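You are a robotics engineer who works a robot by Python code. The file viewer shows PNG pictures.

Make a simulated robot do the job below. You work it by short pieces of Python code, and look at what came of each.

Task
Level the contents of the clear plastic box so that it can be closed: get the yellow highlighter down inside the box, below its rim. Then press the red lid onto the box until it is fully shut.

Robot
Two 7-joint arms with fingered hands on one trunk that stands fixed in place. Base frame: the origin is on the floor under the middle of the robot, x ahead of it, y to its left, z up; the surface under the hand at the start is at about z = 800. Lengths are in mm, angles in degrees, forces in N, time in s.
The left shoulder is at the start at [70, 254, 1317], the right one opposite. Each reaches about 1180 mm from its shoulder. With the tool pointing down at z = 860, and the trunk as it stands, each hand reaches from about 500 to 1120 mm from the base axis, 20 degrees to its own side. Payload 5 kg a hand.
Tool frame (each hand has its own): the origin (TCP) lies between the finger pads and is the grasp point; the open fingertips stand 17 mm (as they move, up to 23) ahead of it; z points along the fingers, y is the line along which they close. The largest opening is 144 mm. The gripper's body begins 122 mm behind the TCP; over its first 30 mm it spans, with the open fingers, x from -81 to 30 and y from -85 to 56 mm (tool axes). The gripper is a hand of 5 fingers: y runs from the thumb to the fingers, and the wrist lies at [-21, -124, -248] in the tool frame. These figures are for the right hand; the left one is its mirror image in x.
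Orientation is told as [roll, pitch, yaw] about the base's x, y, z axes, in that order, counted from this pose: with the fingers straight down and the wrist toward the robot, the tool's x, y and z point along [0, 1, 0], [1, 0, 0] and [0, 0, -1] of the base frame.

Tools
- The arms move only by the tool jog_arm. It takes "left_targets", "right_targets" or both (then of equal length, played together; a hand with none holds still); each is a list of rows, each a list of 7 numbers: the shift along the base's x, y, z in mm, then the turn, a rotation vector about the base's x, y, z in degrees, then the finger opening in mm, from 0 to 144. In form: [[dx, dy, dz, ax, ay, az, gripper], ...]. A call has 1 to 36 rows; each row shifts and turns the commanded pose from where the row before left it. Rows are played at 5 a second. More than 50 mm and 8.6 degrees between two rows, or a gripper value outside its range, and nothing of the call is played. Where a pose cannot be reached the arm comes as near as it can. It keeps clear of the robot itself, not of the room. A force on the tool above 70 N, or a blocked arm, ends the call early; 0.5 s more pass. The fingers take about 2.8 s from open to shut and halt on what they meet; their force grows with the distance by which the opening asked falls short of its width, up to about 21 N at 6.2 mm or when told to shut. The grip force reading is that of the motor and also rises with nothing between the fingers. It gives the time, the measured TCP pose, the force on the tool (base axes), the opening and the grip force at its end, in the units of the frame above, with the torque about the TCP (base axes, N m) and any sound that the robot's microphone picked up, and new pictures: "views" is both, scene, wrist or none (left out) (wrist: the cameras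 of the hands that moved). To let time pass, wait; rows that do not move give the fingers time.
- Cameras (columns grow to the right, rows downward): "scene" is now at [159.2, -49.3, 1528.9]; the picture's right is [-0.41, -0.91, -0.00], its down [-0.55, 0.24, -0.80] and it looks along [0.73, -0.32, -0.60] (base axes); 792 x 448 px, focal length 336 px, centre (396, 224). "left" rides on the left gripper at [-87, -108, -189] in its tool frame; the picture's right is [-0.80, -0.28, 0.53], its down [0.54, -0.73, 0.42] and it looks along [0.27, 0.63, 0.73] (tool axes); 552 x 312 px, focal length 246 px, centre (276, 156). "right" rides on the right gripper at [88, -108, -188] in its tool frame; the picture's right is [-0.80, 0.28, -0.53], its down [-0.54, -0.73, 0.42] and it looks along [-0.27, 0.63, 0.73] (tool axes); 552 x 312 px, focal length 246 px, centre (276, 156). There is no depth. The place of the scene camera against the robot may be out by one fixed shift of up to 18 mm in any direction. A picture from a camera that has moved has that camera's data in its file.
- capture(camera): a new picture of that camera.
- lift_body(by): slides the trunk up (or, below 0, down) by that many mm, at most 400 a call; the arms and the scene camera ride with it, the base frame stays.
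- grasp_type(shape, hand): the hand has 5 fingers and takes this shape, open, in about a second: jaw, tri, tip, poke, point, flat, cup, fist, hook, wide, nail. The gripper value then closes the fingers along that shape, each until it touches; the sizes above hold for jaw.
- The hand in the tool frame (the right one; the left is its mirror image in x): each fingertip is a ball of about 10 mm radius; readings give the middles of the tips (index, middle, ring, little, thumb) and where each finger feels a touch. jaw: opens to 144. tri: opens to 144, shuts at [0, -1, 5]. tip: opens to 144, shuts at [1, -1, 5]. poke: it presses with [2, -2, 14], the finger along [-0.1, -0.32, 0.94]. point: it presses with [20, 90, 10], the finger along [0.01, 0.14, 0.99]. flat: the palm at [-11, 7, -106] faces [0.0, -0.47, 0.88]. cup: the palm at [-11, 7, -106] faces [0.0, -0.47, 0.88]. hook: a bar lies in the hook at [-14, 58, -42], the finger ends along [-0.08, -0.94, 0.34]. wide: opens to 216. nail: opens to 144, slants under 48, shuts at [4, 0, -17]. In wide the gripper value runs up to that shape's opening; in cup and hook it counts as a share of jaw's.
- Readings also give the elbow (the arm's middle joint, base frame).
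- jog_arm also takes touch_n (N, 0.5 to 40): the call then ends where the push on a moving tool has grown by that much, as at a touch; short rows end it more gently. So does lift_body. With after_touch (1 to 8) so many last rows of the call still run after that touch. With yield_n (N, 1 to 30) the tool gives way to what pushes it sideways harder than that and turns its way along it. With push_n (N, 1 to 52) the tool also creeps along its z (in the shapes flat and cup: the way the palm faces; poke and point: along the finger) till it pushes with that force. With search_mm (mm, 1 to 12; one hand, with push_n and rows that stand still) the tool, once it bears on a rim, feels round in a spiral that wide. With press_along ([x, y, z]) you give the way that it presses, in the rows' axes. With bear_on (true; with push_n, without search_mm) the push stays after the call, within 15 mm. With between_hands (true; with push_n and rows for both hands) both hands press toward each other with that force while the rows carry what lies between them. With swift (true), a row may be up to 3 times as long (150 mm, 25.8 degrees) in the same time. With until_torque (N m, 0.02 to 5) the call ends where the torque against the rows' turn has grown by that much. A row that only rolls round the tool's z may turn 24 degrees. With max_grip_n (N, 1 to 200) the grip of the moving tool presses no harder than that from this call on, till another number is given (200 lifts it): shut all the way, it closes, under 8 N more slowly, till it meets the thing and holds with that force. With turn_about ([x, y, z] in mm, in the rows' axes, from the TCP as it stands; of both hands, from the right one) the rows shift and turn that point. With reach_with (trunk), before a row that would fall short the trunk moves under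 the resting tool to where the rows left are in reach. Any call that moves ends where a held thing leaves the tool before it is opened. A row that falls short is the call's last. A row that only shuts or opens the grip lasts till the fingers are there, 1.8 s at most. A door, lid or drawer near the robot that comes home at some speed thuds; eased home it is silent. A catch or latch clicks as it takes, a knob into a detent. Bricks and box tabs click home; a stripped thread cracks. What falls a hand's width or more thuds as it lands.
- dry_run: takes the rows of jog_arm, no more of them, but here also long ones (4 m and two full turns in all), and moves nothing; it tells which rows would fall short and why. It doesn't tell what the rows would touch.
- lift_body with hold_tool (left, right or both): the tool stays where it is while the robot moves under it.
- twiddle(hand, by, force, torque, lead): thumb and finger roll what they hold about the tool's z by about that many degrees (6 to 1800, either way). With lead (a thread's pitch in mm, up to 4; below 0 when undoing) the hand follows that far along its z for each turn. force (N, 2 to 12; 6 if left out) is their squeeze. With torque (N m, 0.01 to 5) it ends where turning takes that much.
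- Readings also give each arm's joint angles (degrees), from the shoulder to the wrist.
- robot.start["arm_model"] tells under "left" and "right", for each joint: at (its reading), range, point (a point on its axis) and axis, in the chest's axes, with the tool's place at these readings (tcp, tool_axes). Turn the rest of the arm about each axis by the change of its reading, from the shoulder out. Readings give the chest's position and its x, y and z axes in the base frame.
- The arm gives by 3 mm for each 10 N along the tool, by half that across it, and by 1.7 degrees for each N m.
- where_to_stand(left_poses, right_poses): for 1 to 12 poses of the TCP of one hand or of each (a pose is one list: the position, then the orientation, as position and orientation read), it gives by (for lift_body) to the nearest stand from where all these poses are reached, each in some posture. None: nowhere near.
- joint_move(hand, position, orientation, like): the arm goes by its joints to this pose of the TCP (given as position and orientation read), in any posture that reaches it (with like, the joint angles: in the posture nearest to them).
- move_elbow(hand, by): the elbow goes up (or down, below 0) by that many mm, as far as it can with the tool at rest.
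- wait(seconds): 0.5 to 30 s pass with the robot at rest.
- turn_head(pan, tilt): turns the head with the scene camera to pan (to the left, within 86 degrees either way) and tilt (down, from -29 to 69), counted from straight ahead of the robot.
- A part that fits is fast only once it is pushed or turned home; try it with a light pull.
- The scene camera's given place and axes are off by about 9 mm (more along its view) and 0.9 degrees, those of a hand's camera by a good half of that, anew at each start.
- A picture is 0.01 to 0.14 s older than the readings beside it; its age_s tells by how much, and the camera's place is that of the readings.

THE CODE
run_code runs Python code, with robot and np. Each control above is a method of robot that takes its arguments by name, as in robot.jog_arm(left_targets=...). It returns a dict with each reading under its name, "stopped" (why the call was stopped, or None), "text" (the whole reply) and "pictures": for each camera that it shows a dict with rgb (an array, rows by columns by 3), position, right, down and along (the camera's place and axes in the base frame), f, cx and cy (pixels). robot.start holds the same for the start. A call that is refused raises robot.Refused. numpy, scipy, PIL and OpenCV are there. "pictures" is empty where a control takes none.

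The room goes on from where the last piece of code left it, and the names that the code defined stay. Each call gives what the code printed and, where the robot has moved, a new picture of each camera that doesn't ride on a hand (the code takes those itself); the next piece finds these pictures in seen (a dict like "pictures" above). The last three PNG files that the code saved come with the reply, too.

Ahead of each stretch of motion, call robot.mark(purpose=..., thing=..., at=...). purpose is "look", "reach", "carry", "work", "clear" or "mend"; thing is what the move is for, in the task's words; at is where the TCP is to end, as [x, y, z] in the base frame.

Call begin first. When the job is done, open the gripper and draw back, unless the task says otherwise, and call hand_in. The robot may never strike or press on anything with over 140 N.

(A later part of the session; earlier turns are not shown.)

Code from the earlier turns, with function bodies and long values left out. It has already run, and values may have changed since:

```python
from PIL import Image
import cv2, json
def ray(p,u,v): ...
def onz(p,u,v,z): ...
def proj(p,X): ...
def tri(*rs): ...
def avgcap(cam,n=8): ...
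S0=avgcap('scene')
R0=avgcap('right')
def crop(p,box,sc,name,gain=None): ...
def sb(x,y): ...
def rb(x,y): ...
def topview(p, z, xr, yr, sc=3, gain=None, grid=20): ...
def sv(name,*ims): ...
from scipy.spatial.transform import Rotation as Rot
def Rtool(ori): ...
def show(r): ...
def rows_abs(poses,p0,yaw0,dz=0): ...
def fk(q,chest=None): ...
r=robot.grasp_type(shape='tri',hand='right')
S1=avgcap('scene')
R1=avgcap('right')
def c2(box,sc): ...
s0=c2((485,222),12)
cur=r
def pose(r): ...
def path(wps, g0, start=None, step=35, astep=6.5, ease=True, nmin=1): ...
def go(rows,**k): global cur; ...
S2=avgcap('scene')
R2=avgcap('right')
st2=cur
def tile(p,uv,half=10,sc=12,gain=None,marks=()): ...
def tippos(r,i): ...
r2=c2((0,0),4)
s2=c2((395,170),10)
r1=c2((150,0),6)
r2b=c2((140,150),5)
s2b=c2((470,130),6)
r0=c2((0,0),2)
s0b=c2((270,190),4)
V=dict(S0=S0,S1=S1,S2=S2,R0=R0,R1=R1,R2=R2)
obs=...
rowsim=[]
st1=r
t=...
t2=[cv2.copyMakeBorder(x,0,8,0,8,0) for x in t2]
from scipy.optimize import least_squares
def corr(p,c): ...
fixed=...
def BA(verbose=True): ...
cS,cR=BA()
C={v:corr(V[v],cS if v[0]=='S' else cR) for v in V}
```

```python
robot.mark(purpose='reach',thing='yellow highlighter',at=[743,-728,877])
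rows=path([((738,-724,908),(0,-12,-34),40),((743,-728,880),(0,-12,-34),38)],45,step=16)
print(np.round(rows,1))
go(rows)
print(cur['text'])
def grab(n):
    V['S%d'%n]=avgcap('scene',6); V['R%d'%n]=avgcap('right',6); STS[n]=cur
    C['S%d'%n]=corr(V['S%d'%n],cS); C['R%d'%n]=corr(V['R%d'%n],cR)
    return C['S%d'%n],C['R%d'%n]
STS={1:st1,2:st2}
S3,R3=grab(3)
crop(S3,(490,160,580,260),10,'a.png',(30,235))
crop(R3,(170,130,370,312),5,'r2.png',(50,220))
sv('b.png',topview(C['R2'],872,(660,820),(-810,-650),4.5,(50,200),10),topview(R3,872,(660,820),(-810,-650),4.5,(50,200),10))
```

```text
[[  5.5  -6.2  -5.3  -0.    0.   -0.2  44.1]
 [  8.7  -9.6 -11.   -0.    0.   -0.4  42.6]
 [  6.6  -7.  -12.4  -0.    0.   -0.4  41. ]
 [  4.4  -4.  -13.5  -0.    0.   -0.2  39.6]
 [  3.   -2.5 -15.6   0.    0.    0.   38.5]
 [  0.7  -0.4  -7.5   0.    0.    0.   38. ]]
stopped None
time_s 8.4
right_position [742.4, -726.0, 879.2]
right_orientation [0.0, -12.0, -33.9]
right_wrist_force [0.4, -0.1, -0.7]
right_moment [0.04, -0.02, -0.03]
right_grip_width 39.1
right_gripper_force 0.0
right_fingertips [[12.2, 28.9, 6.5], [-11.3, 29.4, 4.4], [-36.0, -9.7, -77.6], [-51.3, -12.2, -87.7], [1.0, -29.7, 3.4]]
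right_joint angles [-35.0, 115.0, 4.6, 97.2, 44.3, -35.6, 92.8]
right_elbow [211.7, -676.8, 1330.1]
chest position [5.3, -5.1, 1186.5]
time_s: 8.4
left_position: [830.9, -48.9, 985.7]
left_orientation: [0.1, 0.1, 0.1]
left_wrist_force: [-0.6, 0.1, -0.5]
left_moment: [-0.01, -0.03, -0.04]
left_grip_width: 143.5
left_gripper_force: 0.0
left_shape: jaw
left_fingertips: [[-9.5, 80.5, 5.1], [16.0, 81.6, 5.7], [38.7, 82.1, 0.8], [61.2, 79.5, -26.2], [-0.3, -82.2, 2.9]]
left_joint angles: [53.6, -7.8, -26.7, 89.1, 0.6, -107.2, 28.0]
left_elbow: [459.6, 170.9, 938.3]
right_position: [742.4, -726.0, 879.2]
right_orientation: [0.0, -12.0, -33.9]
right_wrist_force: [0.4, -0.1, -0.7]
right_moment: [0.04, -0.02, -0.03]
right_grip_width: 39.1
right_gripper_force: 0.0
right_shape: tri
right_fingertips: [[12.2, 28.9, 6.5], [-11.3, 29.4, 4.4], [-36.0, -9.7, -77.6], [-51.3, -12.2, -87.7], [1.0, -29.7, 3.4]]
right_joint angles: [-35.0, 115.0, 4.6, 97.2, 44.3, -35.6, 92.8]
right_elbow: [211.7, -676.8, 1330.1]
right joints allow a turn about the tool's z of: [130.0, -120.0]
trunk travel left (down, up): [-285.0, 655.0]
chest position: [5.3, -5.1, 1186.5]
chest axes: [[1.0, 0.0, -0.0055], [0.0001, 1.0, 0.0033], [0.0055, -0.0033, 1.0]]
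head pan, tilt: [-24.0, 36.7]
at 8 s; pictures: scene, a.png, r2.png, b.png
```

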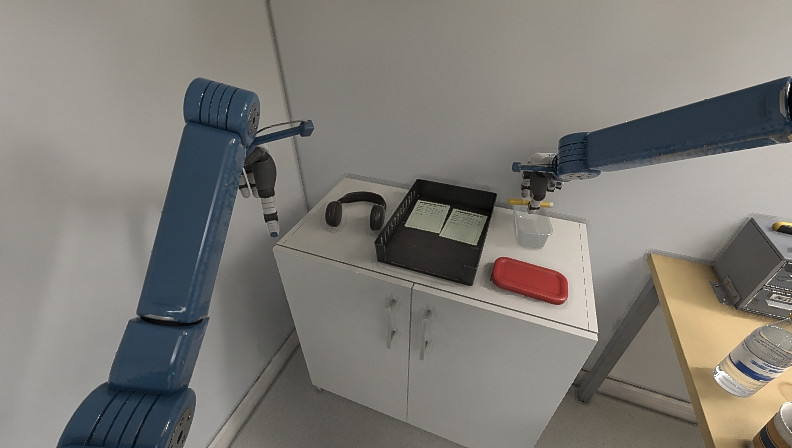

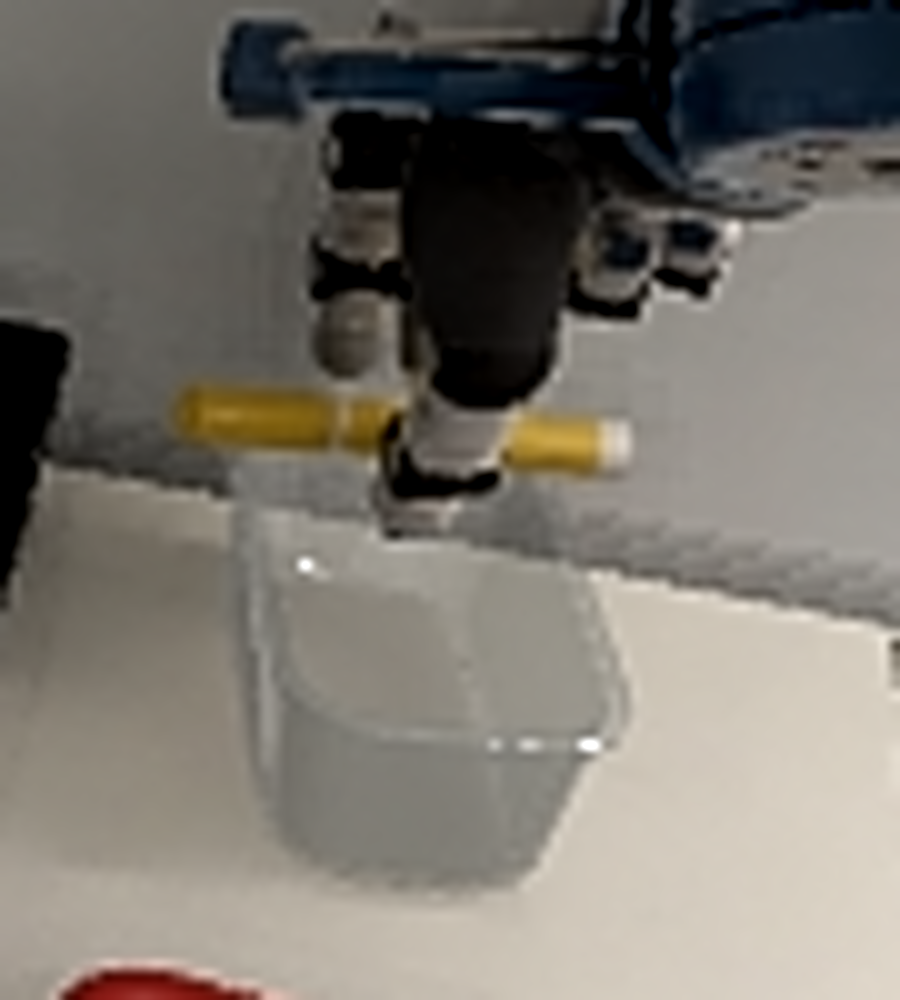

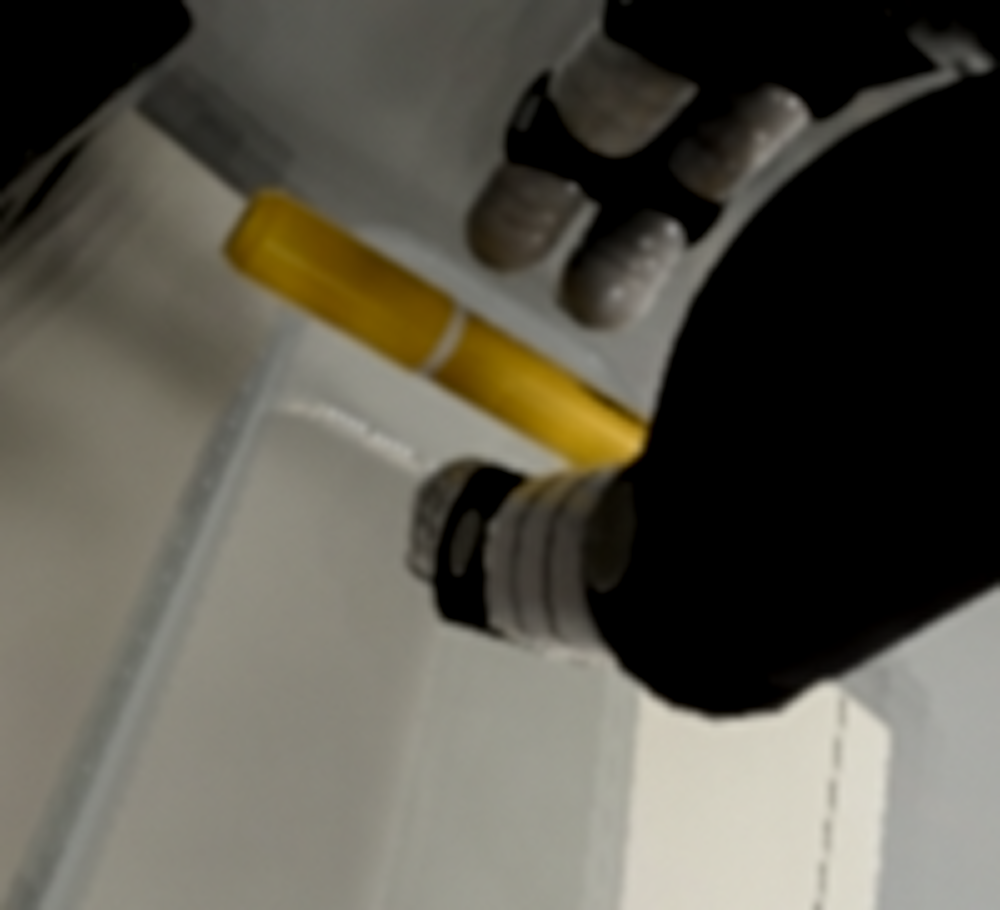

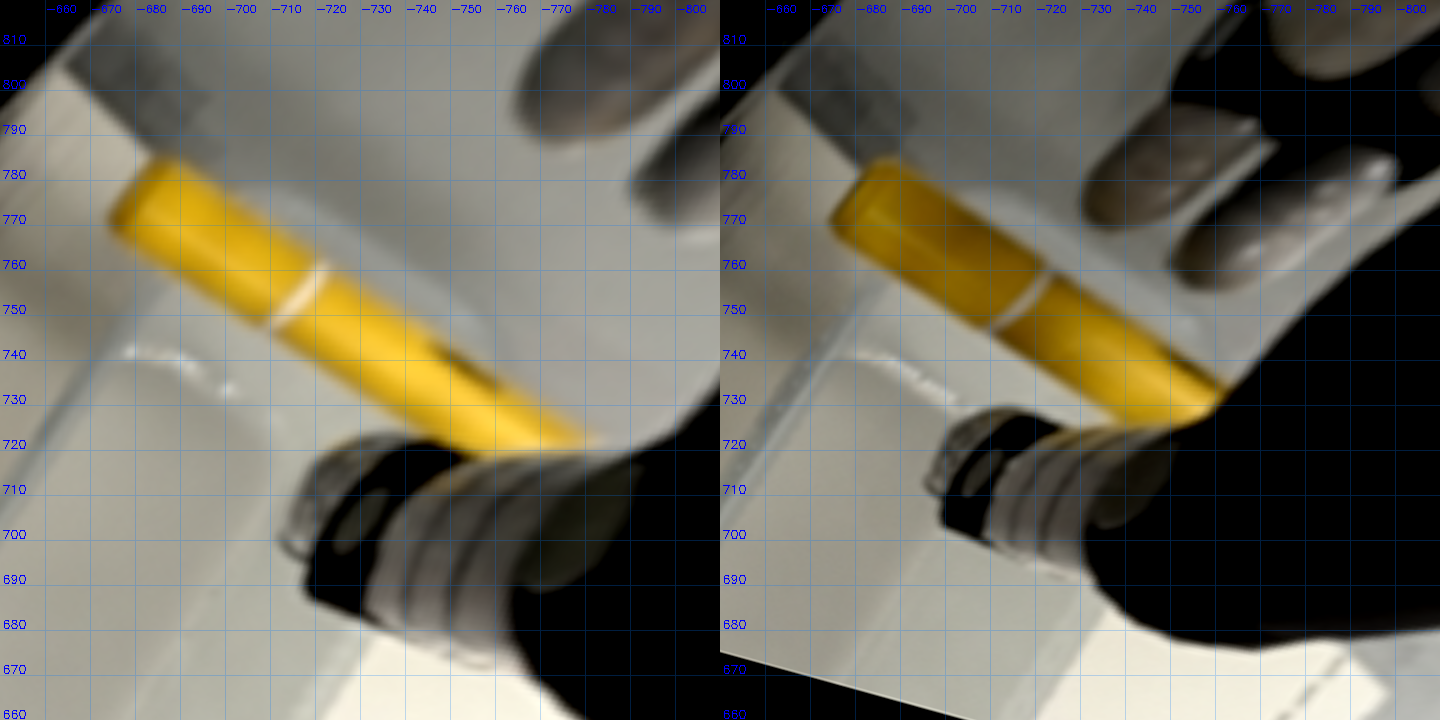

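```python
go([[0.3,-1.0,-2.2,0,0,0,28],[0,0,0,0,0,0,18],[0,0,0,0,0,0,4]],max_grip_n=8)
print([l for l in cur['text'].split('\n') if 'right' in l and ('touch' in l or 'feel' in l)])
S4,R4=grab(4)
crop(S4,(490,160,580,260),10,'a.png',(30,235))
crop(R4,(170,130,370,312),5,'r2.png',(50,220))
```

```text
stopped None
time_s 10.5
right_position [743.0, -727.6, 877.5]
right_orientation [0.0, -12.0, -33.9]
right_wrist_force [0.1, -0.5, -0.3]
right_moment [-0.04, 0.0, 0.01]
right_grip_width 15.9
right_gripper_force 8.1
right_fingertips [[12.0, 17.0, 5.1], [-12.4, 16.5, 4.5], [-36.1, -9.2, -87.4], [-50.7, -10.1, -96.0], [0.5, -16.2, 2.7]]
right_joint angles [-35.8, 115.0, 5.1, 96.9, 43.9, -35.4, 93.1]
right_elbow [217.3, -677.6, 1327.9]
chest position [5.3, -5.1, 1186.5]
  >> right_touch: [[11.8, 7.7, 6.9], [-12.0, 8.2, 7.1], -, -, [-0.6, -6.8, 5.9]]
['right_touch: [[11.8, 7.7, 6.9], [-12.0, 8.2, 7.1], -, -, [-0.6, -6.8, 5.9]]']
at 11 s; pictures: scene, a.png, r2.png
```

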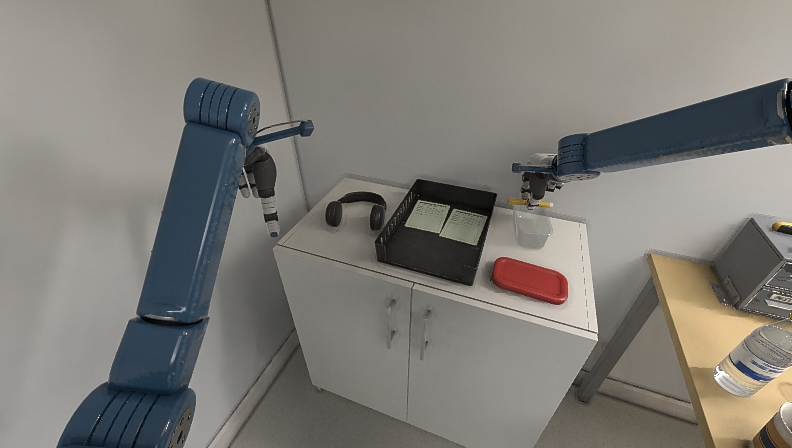

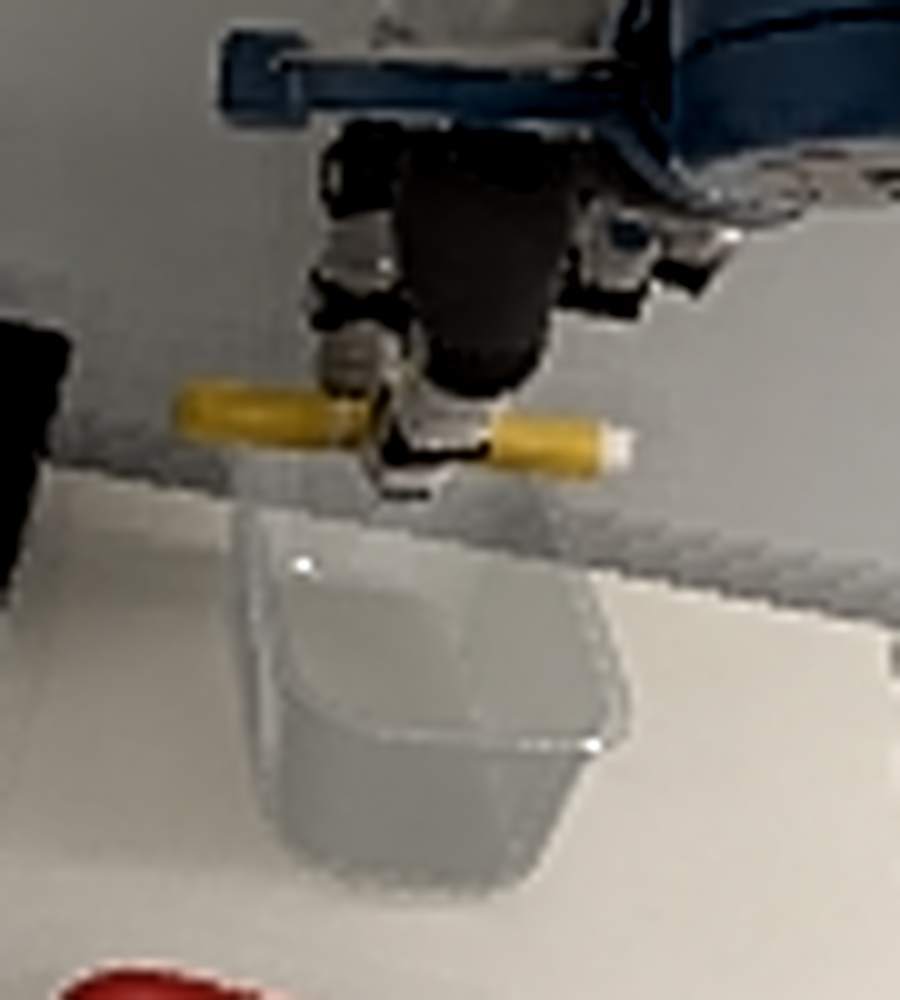

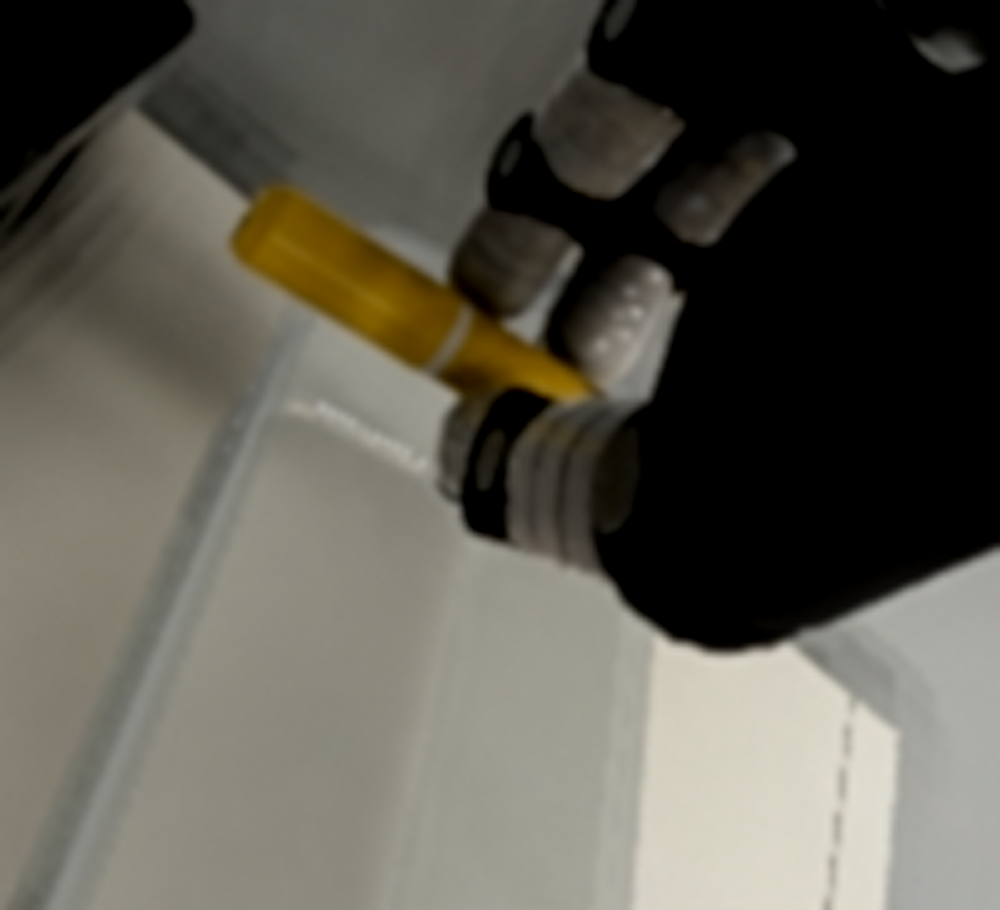

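```python
robot.mark(purpose='carry',thing='yellow highlighter',at=[697,-698,842])
rows=path([((737,-723,897),(0,-12,-34),4),((706,-704,905),(0,-8,-8),4),((696,-697,900),(0,-3,30),4),((696,-697,888),(0,0,56),4)],4,step=16,astep=7)
print(np.round(rows,1)); d=robot.dry_run(right_targets=rows); print(d['text'])
assert 'every row' in d['text']
go(rows)
S5,R5=grab(5)
crop(S5,(480,130,620,270),7,'a.png',(30,235))
crop(R5,(0,0,552,312),2,'r.png')
crop(R5,(170,130,370,312),5,'r2.png',(50,220))
```

```text
[[-2.   1.6  9.3 -0.  -0.  -0.   4. ]
 [-4.6  3.4 10.6  0.   0.1  0.6  4. ]
 [-7.3  4.7  3.3  0.3  0.9  6.3  4. ]
 [-9.1  5.5  2.4  0.3  0.9  6.3  4. ]
 [-8.5  5.   1.4  0.3  0.9  6.3  4. ]
 [-5.4  3.3  0.5  0.3  0.9  6.3  4. ]
 [-2.7  1.9 -0.2 -0.1  0.8  6.3  4. ]
 [-2.4  1.7 -0.5 -0.2  0.8  6.3  4. ]
 [-2.   1.4 -0.8 -0.2  0.8  6.3  4. ]
 [-1.6  1.1 -1.  -0.2  0.8  6.3  4. ]
 [-1.   0.7 -1.2 -0.2  0.8  6.3  4. ]
 [-0.4  0.3 -1.3 -0.2  0.8  6.3  4. ]
 [-0.   0.  -1.7 -0.5  0.6  6.3  4. ]
 [ 0.   0.  -2.6 -0.5  0.5  6.3  4. ]
 [ 0.   0.  -3.2 -0.5  0.5  6.3  4. ]
 [ 0.   0.  -2.9 -0.4  0.4  5.   4. ]
 [ 0.   0.  -1.7 -0.2  0.2  2.8  4. ]]
every row is in reach
right fingertips at the last pose, as now bent (base frame): [[696.0, -677.0, 883.0], [715.0, -691.0, 883.0], [720.0, -725.0, 975.0], [732.0, -735.0, 983.0], [687.0, -711.0, 885.0]]
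stopped None
time_s 14.4
right_position [695.8, -697.5, 888.5]
right_orientation [-0.2, -0.3, 56.0]
right_wrist_force [0.1, 0.6, 0.3]
right_moment [-0.01, -0.06, 0.0]
right_grip_width 15.9
right_gripper_force 8.3
right_fingertips [[12.2, 15.9, 5.3], [-13.2, 16.3, 5.1], [-34.4, -5.4, -92.9], [-53.8, -8.3, -100.2], [0.5, -16.2, 2.7]]
right_joint angles [-49.6, 134.0, -13.7, 65.6, 24.0, 61.4, 66.1]
right_elbow [336.6, -595.3, 1368.5]
chest position [7.4, -4.8, 1188.0]
  >> right_touch: [[12.4, 9.0, 7.6], [-13.1, 8.4, 7.5], -, -, [-0.2, -7.5, 6.0]]
at 14 s; pictures: scene, a.png, r.png, r2.png
```

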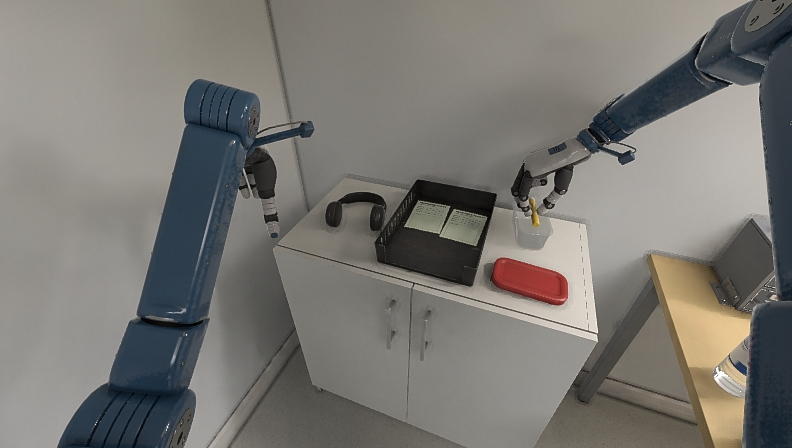

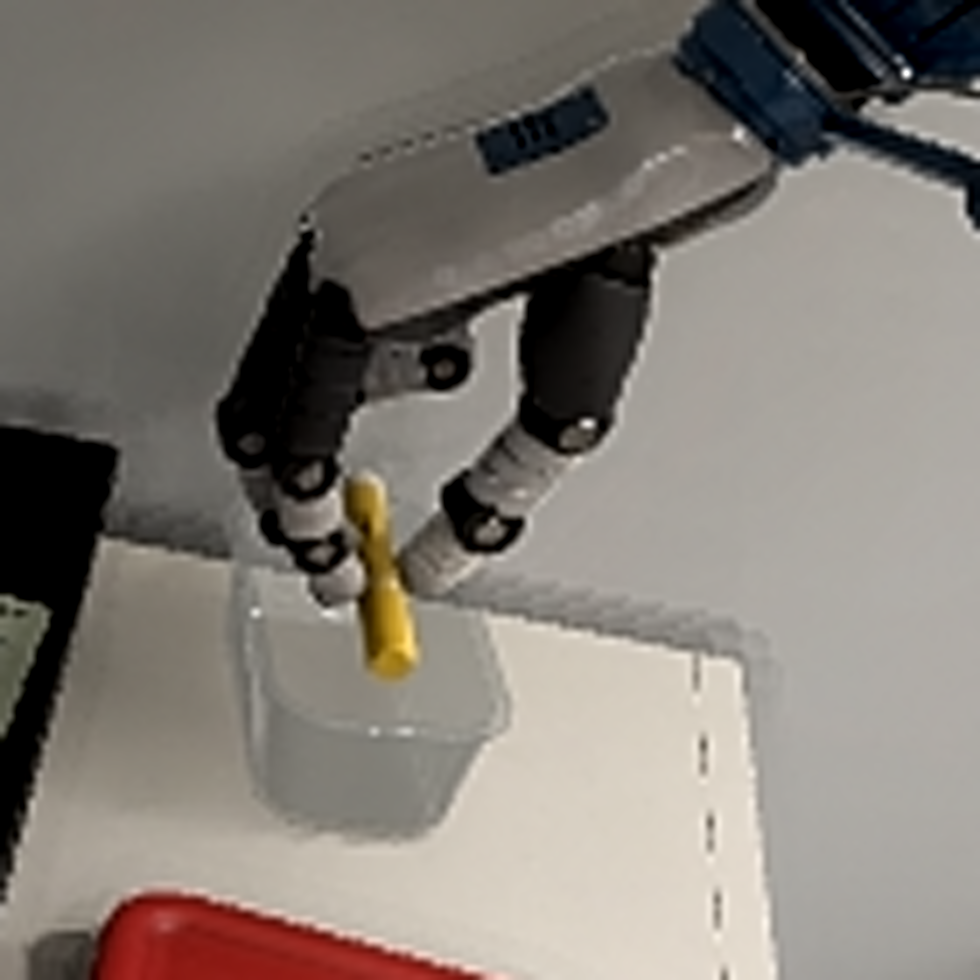

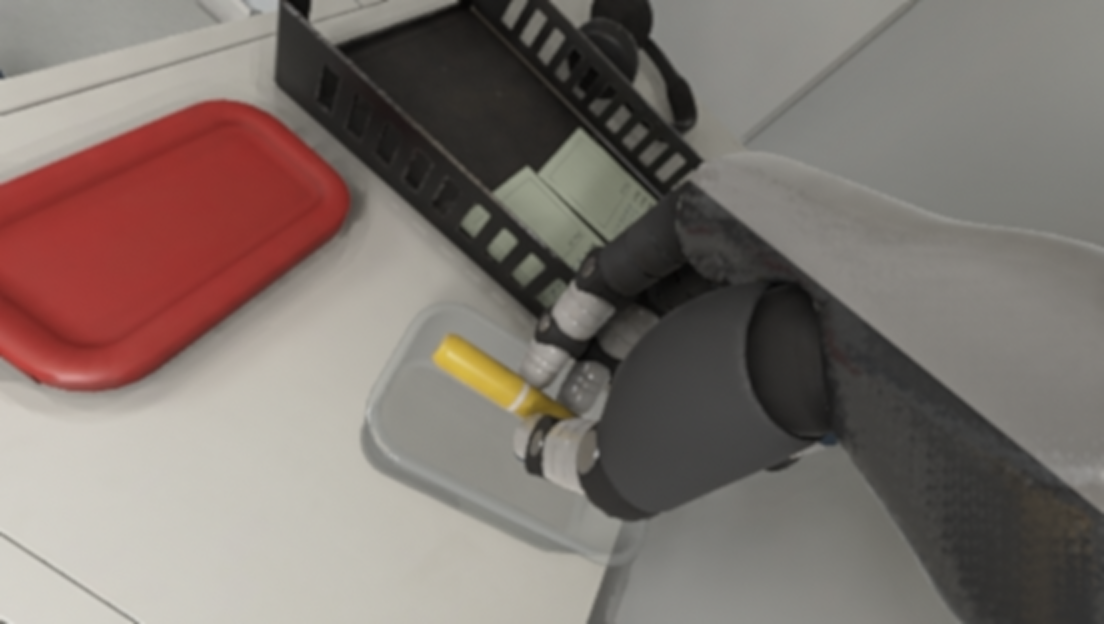

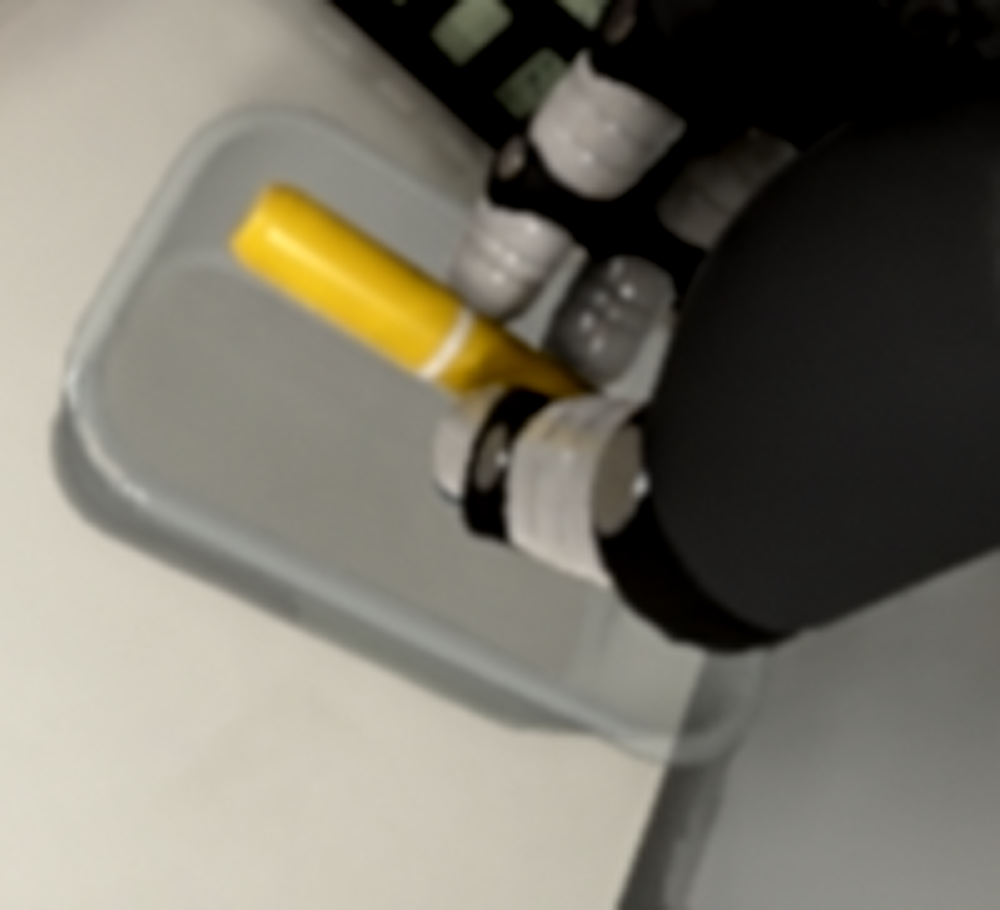

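```python
def planeview(p,O,ex,ey,xr,yr,sc=4,gain=None,grid=10):
    # image right = ex, image down = ey
    a_,b_=np.meshgrid(xr[0]+(np.arange(int((xr[1]-xr[0])*sc))+.5)/sc,yr[0]+(np.arange(int((yr[1]-yr[0])*sc))+.5)/sc)
    X=np.array(O)+a_[...,None]*np.array(ex)+b_[...,None]*np.array(ey)
    uv=proj(p,X).astype(np.float32)
    a=cv2.remap(np.asarray(p['rgb'],np.float32),uv[...,0],uv[...,1],cv2.INTER_CUBIC)
    if gain: a=(a-gain[0])*255/(gain[1]-gain[0])
    a=np.ascontiguousarray(np.clip(a,0,255).astype(np.uint8)); b=a.copy()
    if grid:
      for x in range(int(np.ceil(xr[0]/grid))*grid,int(xr[1]),grid):
        c=int((x-xr[0])*sc); cv2.line(b,(c,0),(c,a.shape[0]),(0,120,255),1)
        for im in (a,b): cv2.putText(im,str(x),(c+1,12),0,.35,(0,0,255),1)
      for y in range(int(np.ceil(yr[0]/grid))*grid,int(yr[1]),grid):
        c=int((y-yr[0])*sc); cv2.line(b,(0,c),(a.shape[1],c),(0,120,255),1)
        for im in (a,b): cv2.putText(im,str(y),(1,c-1),0,.35,(0,0,255),1)
    return cv2.addWeighted(a,.75,b,.25,0)
T=Rtool(cur['right_orientation']); O=np.array(cur['right_position'])
sv('a.png',planeview(S5,O,-T[:,1],T[:,2],(-80,100),(-130,40),4,(20,220)),planeview(S5,O-13*T[:,0],-T[:,1],T[:,2],(-80,100),(-130,40),4,(20,220)))
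def bx(yaw): 
    a=np.radians(yaw); return np.array([np.cos(a),np.sin(a),0]),np.array([-np.sin(a),np.cos(a),0])
eu,ev=bx(-34)
def boxview(p,z,gain,c=(697,-698),sc=4.2): return planeview(p,[c[0],c[1],z],-ev,-eu,(-60,60),(-100,100),sc,gain)
sv('b.png',boxview(C['R2'],864,(100,190)),boxview(R5,864,(100,200)),boxview(S5,864,(90,210)))
sv('c.png',boxview(R3,864,(80,190)),boxview(C['R0'],864,(100,200)),boxview(C['S0'],864,(90,210)))
```

```text
at 14 s; pictures: a.png, b.png, c.png
```

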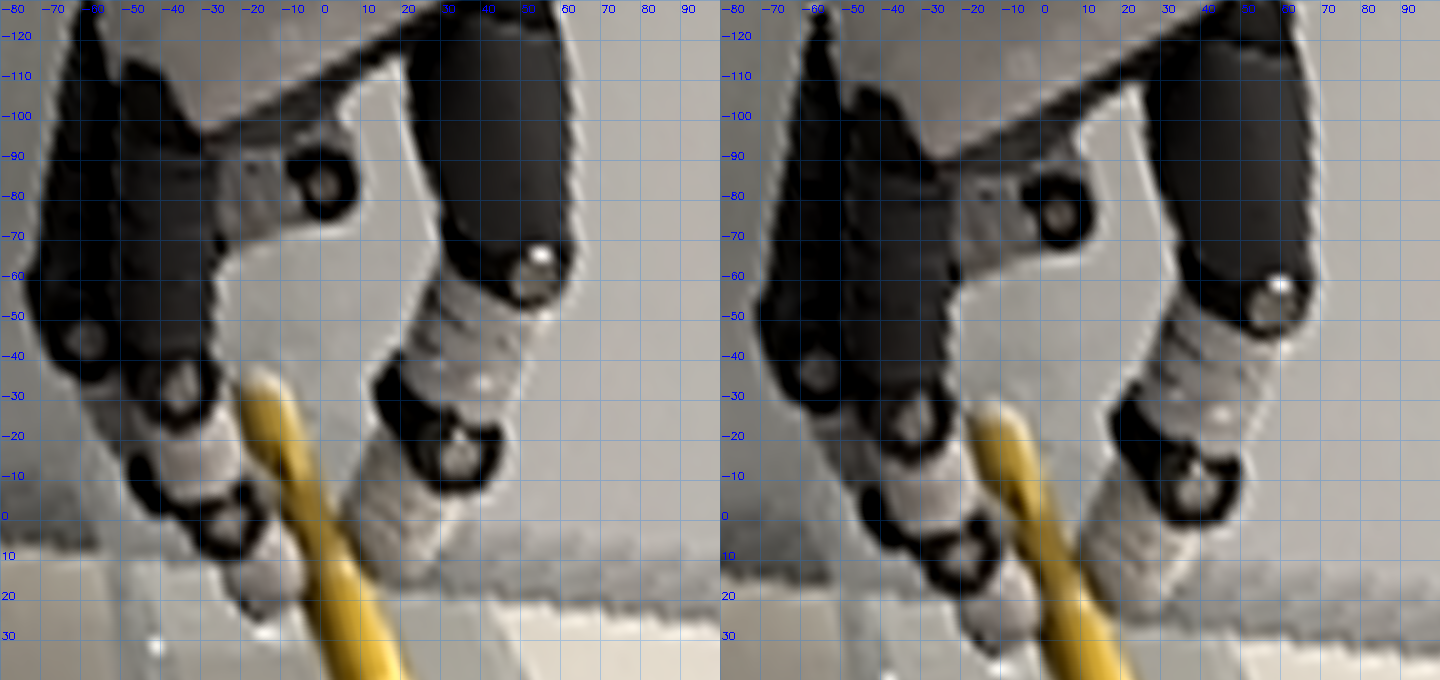

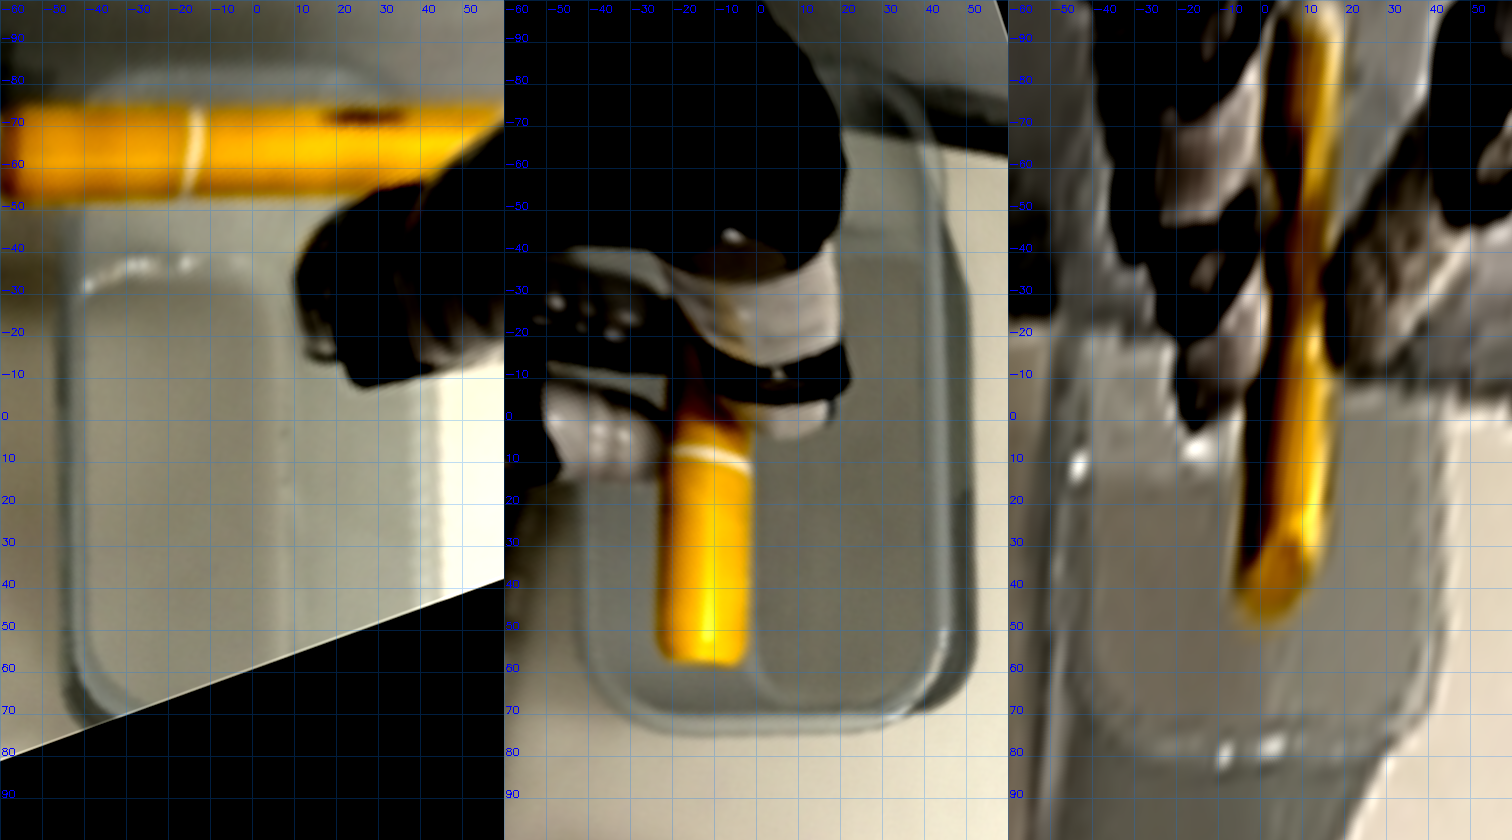

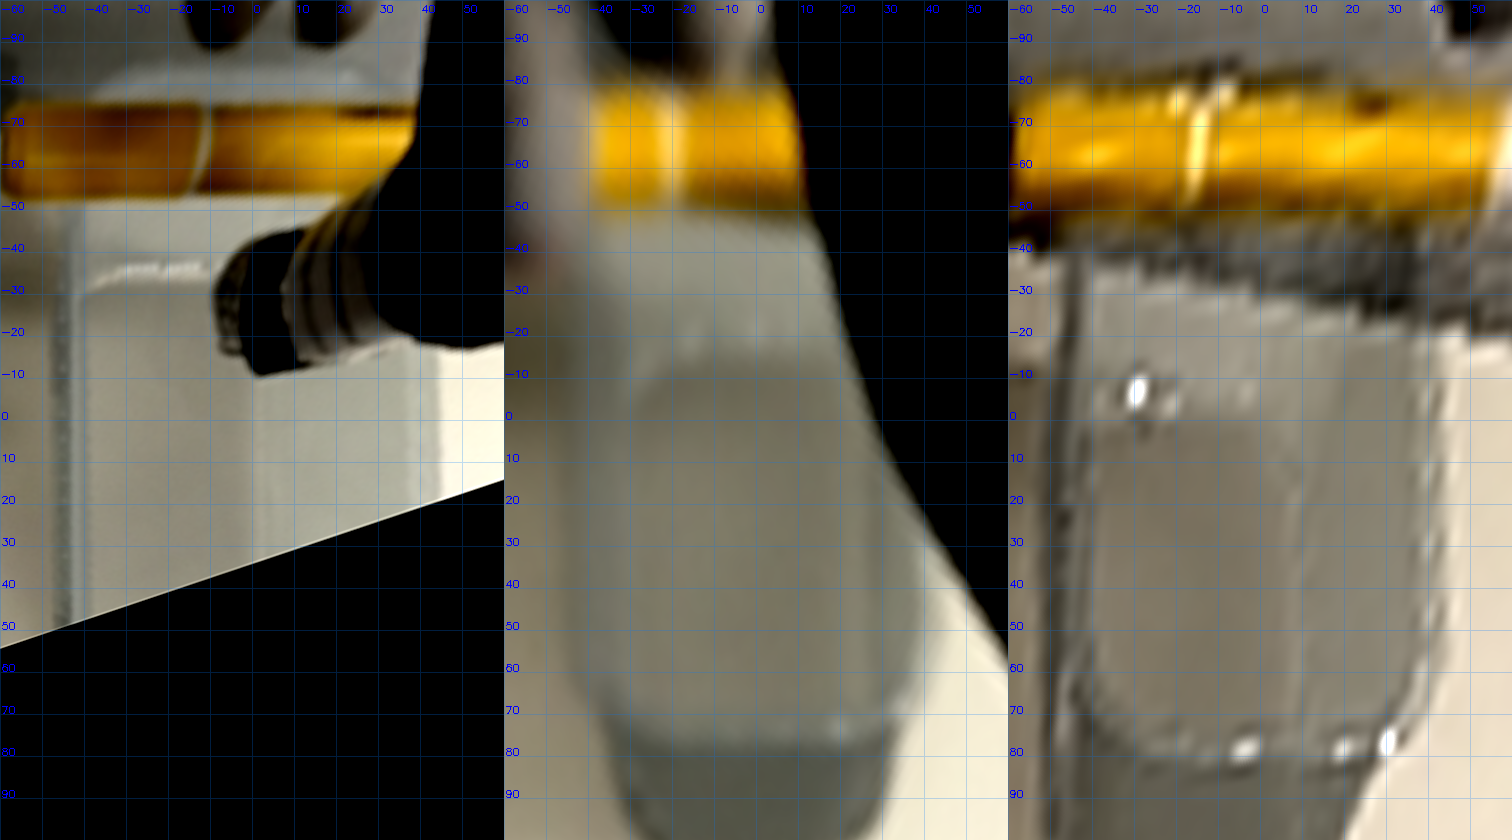

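```python
robot.mark(purpose='carry',thing='yellow highlighter',at=[698,-703,863])
rows=path([((698,-702.5,876),(0,0,56),4),((698,-703,863),(0,0,56),4)],4,step=6)
go(rows,touch_n=3)
S6,R6=grab(6)
crop(S6,(490,160,580,260),10,'a.png',(30,235))
crop(R6,(170,130,370,312),5,'r2.png',(50,220))
```

```text
stopped None
time_s 16.0
right_position [699.1, -704.8, 861.4]
right_orientation [0.0, 0.2, 55.8]
right_wrist_force [0.0, 0.2, 0.0]
right_moment [0.0, 0.0, -0.04]
right_grip_width 15.9
right_gripper_force 8.1
right_fingertips [[12.2, 15.9, 5.3], [-13.2, 16.3, 5.1], [-34.4, -5.4, -92.9], [-53.8, -8.3, -100.2], [0.5, -16.2, 2.7]]
right_joint angles [-53.3, 133.4, -11.8, 63.4, 24.2, 61.2, 65.4]
right_elbow [343.1, -598.2, 1349.6]
chest position [7.6, -4.8, 1188.0]
  >> right_touch: [[11.5, 8.7, 7.6], [-13.4, 7.6, 6.4], -, -, [-0.6, -6.5, 5.8]]
at 16 s; pictures: scene, a.png, r2.png
```

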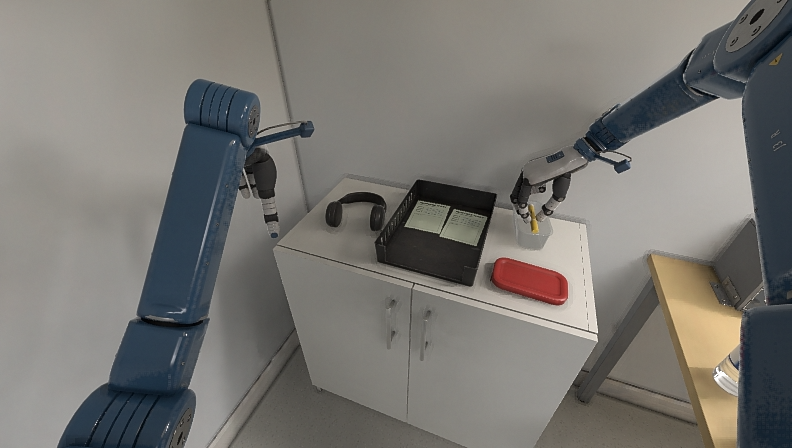

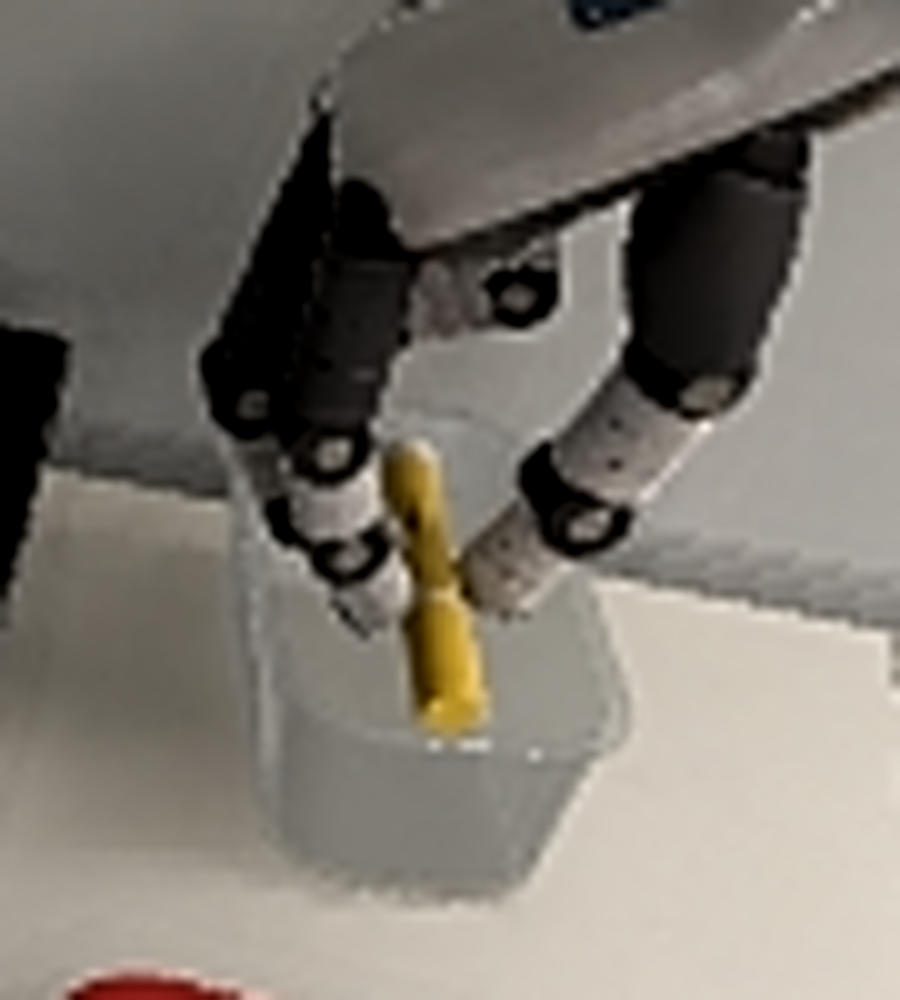

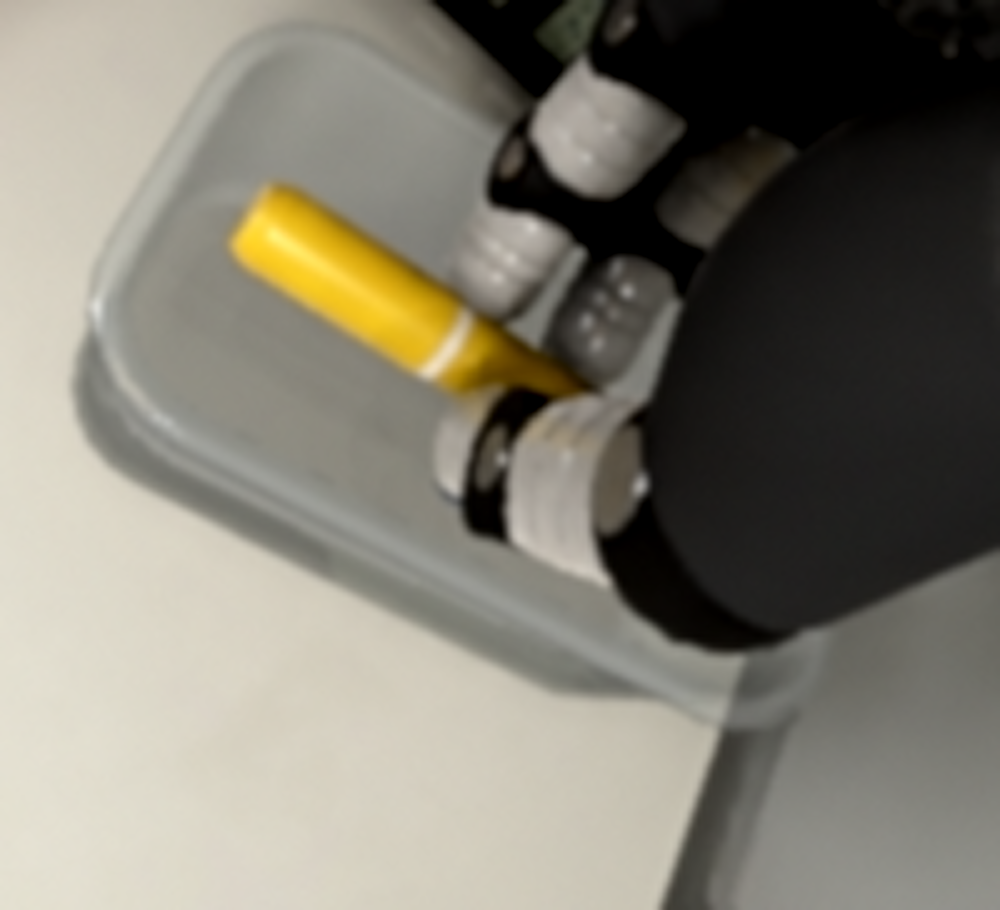

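```python
robot.mark(purpose='clear',thing='yellow highlighter',at=[697,-702,900])
go([[0,0,0,0,0,0,17],[0,0,0,0,0,0,22],[0,0,0,0,0,0,22],[0,0,0,0,0,0,22],[0,0.5,8,0,0,0,23],[0,0.5,15,0,0,0,26],[-1,1,15,0,0,0,32]])
print(cur['text'][-400:])
S7,R7=grab(7)
crop(S7,(490,160,580,260),10,'a.png',(30,235))
crop(R7,(0,0,552,312),2,'r.png')
crop(R7,(150,130,350,312),5,'r2.png',(50,220))
```

```text
stopped None
time_s 18.5
right_position [699.2, -701.9, 900.2]
right_orientation [-0.1, 0.2, 55.8]
right_wrist_force [-1.0, 0.8, -0.4]
right_moment [0.02, -0.02, -0.02]
right_grip_width 31.1
right_gripper_force 0.1
right_fingertips [[12.3, 25.2, 5.3], [-13.0, 25.9, 4.6], [-35.4, -9.8, -82.8], [-51.8, -11.3, -88.3], [-0.5, -26.6, 4.4]]
right_joint angles [-49.1, 134.3, -13.8, 64.5, 23.1, 62.5, 67.4]
right_elbow [333.8, -593.4, 1374.7]
chest position [7.4, -4.6, 1187.9]
51.8, -11.3, -88.3], [-0.5, -26.6, 4.4]]
right_joint angles: [-49.1, 134.3, -13.8, 64.5, 23.1, 62.5, 67.4]
right_elbow: [333.8, -593.4, 1374.7]
right joints allow a turn about the tool's z of: [220.0, -30.0]
trunk travel left (down, up): [-285.0, 655.0]
chest position: [7.4, -4.6, 1187.9]
chest axes: [[1.0, 0.0001, -0.0059], [0.0, 1.0, 0.0032], [0.0059, -0.0032, 1.0]]
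head pan, tilt: [-24.0, 36.7]
at 19 s; pictures: scene, a.png, r.png, r2.png
```

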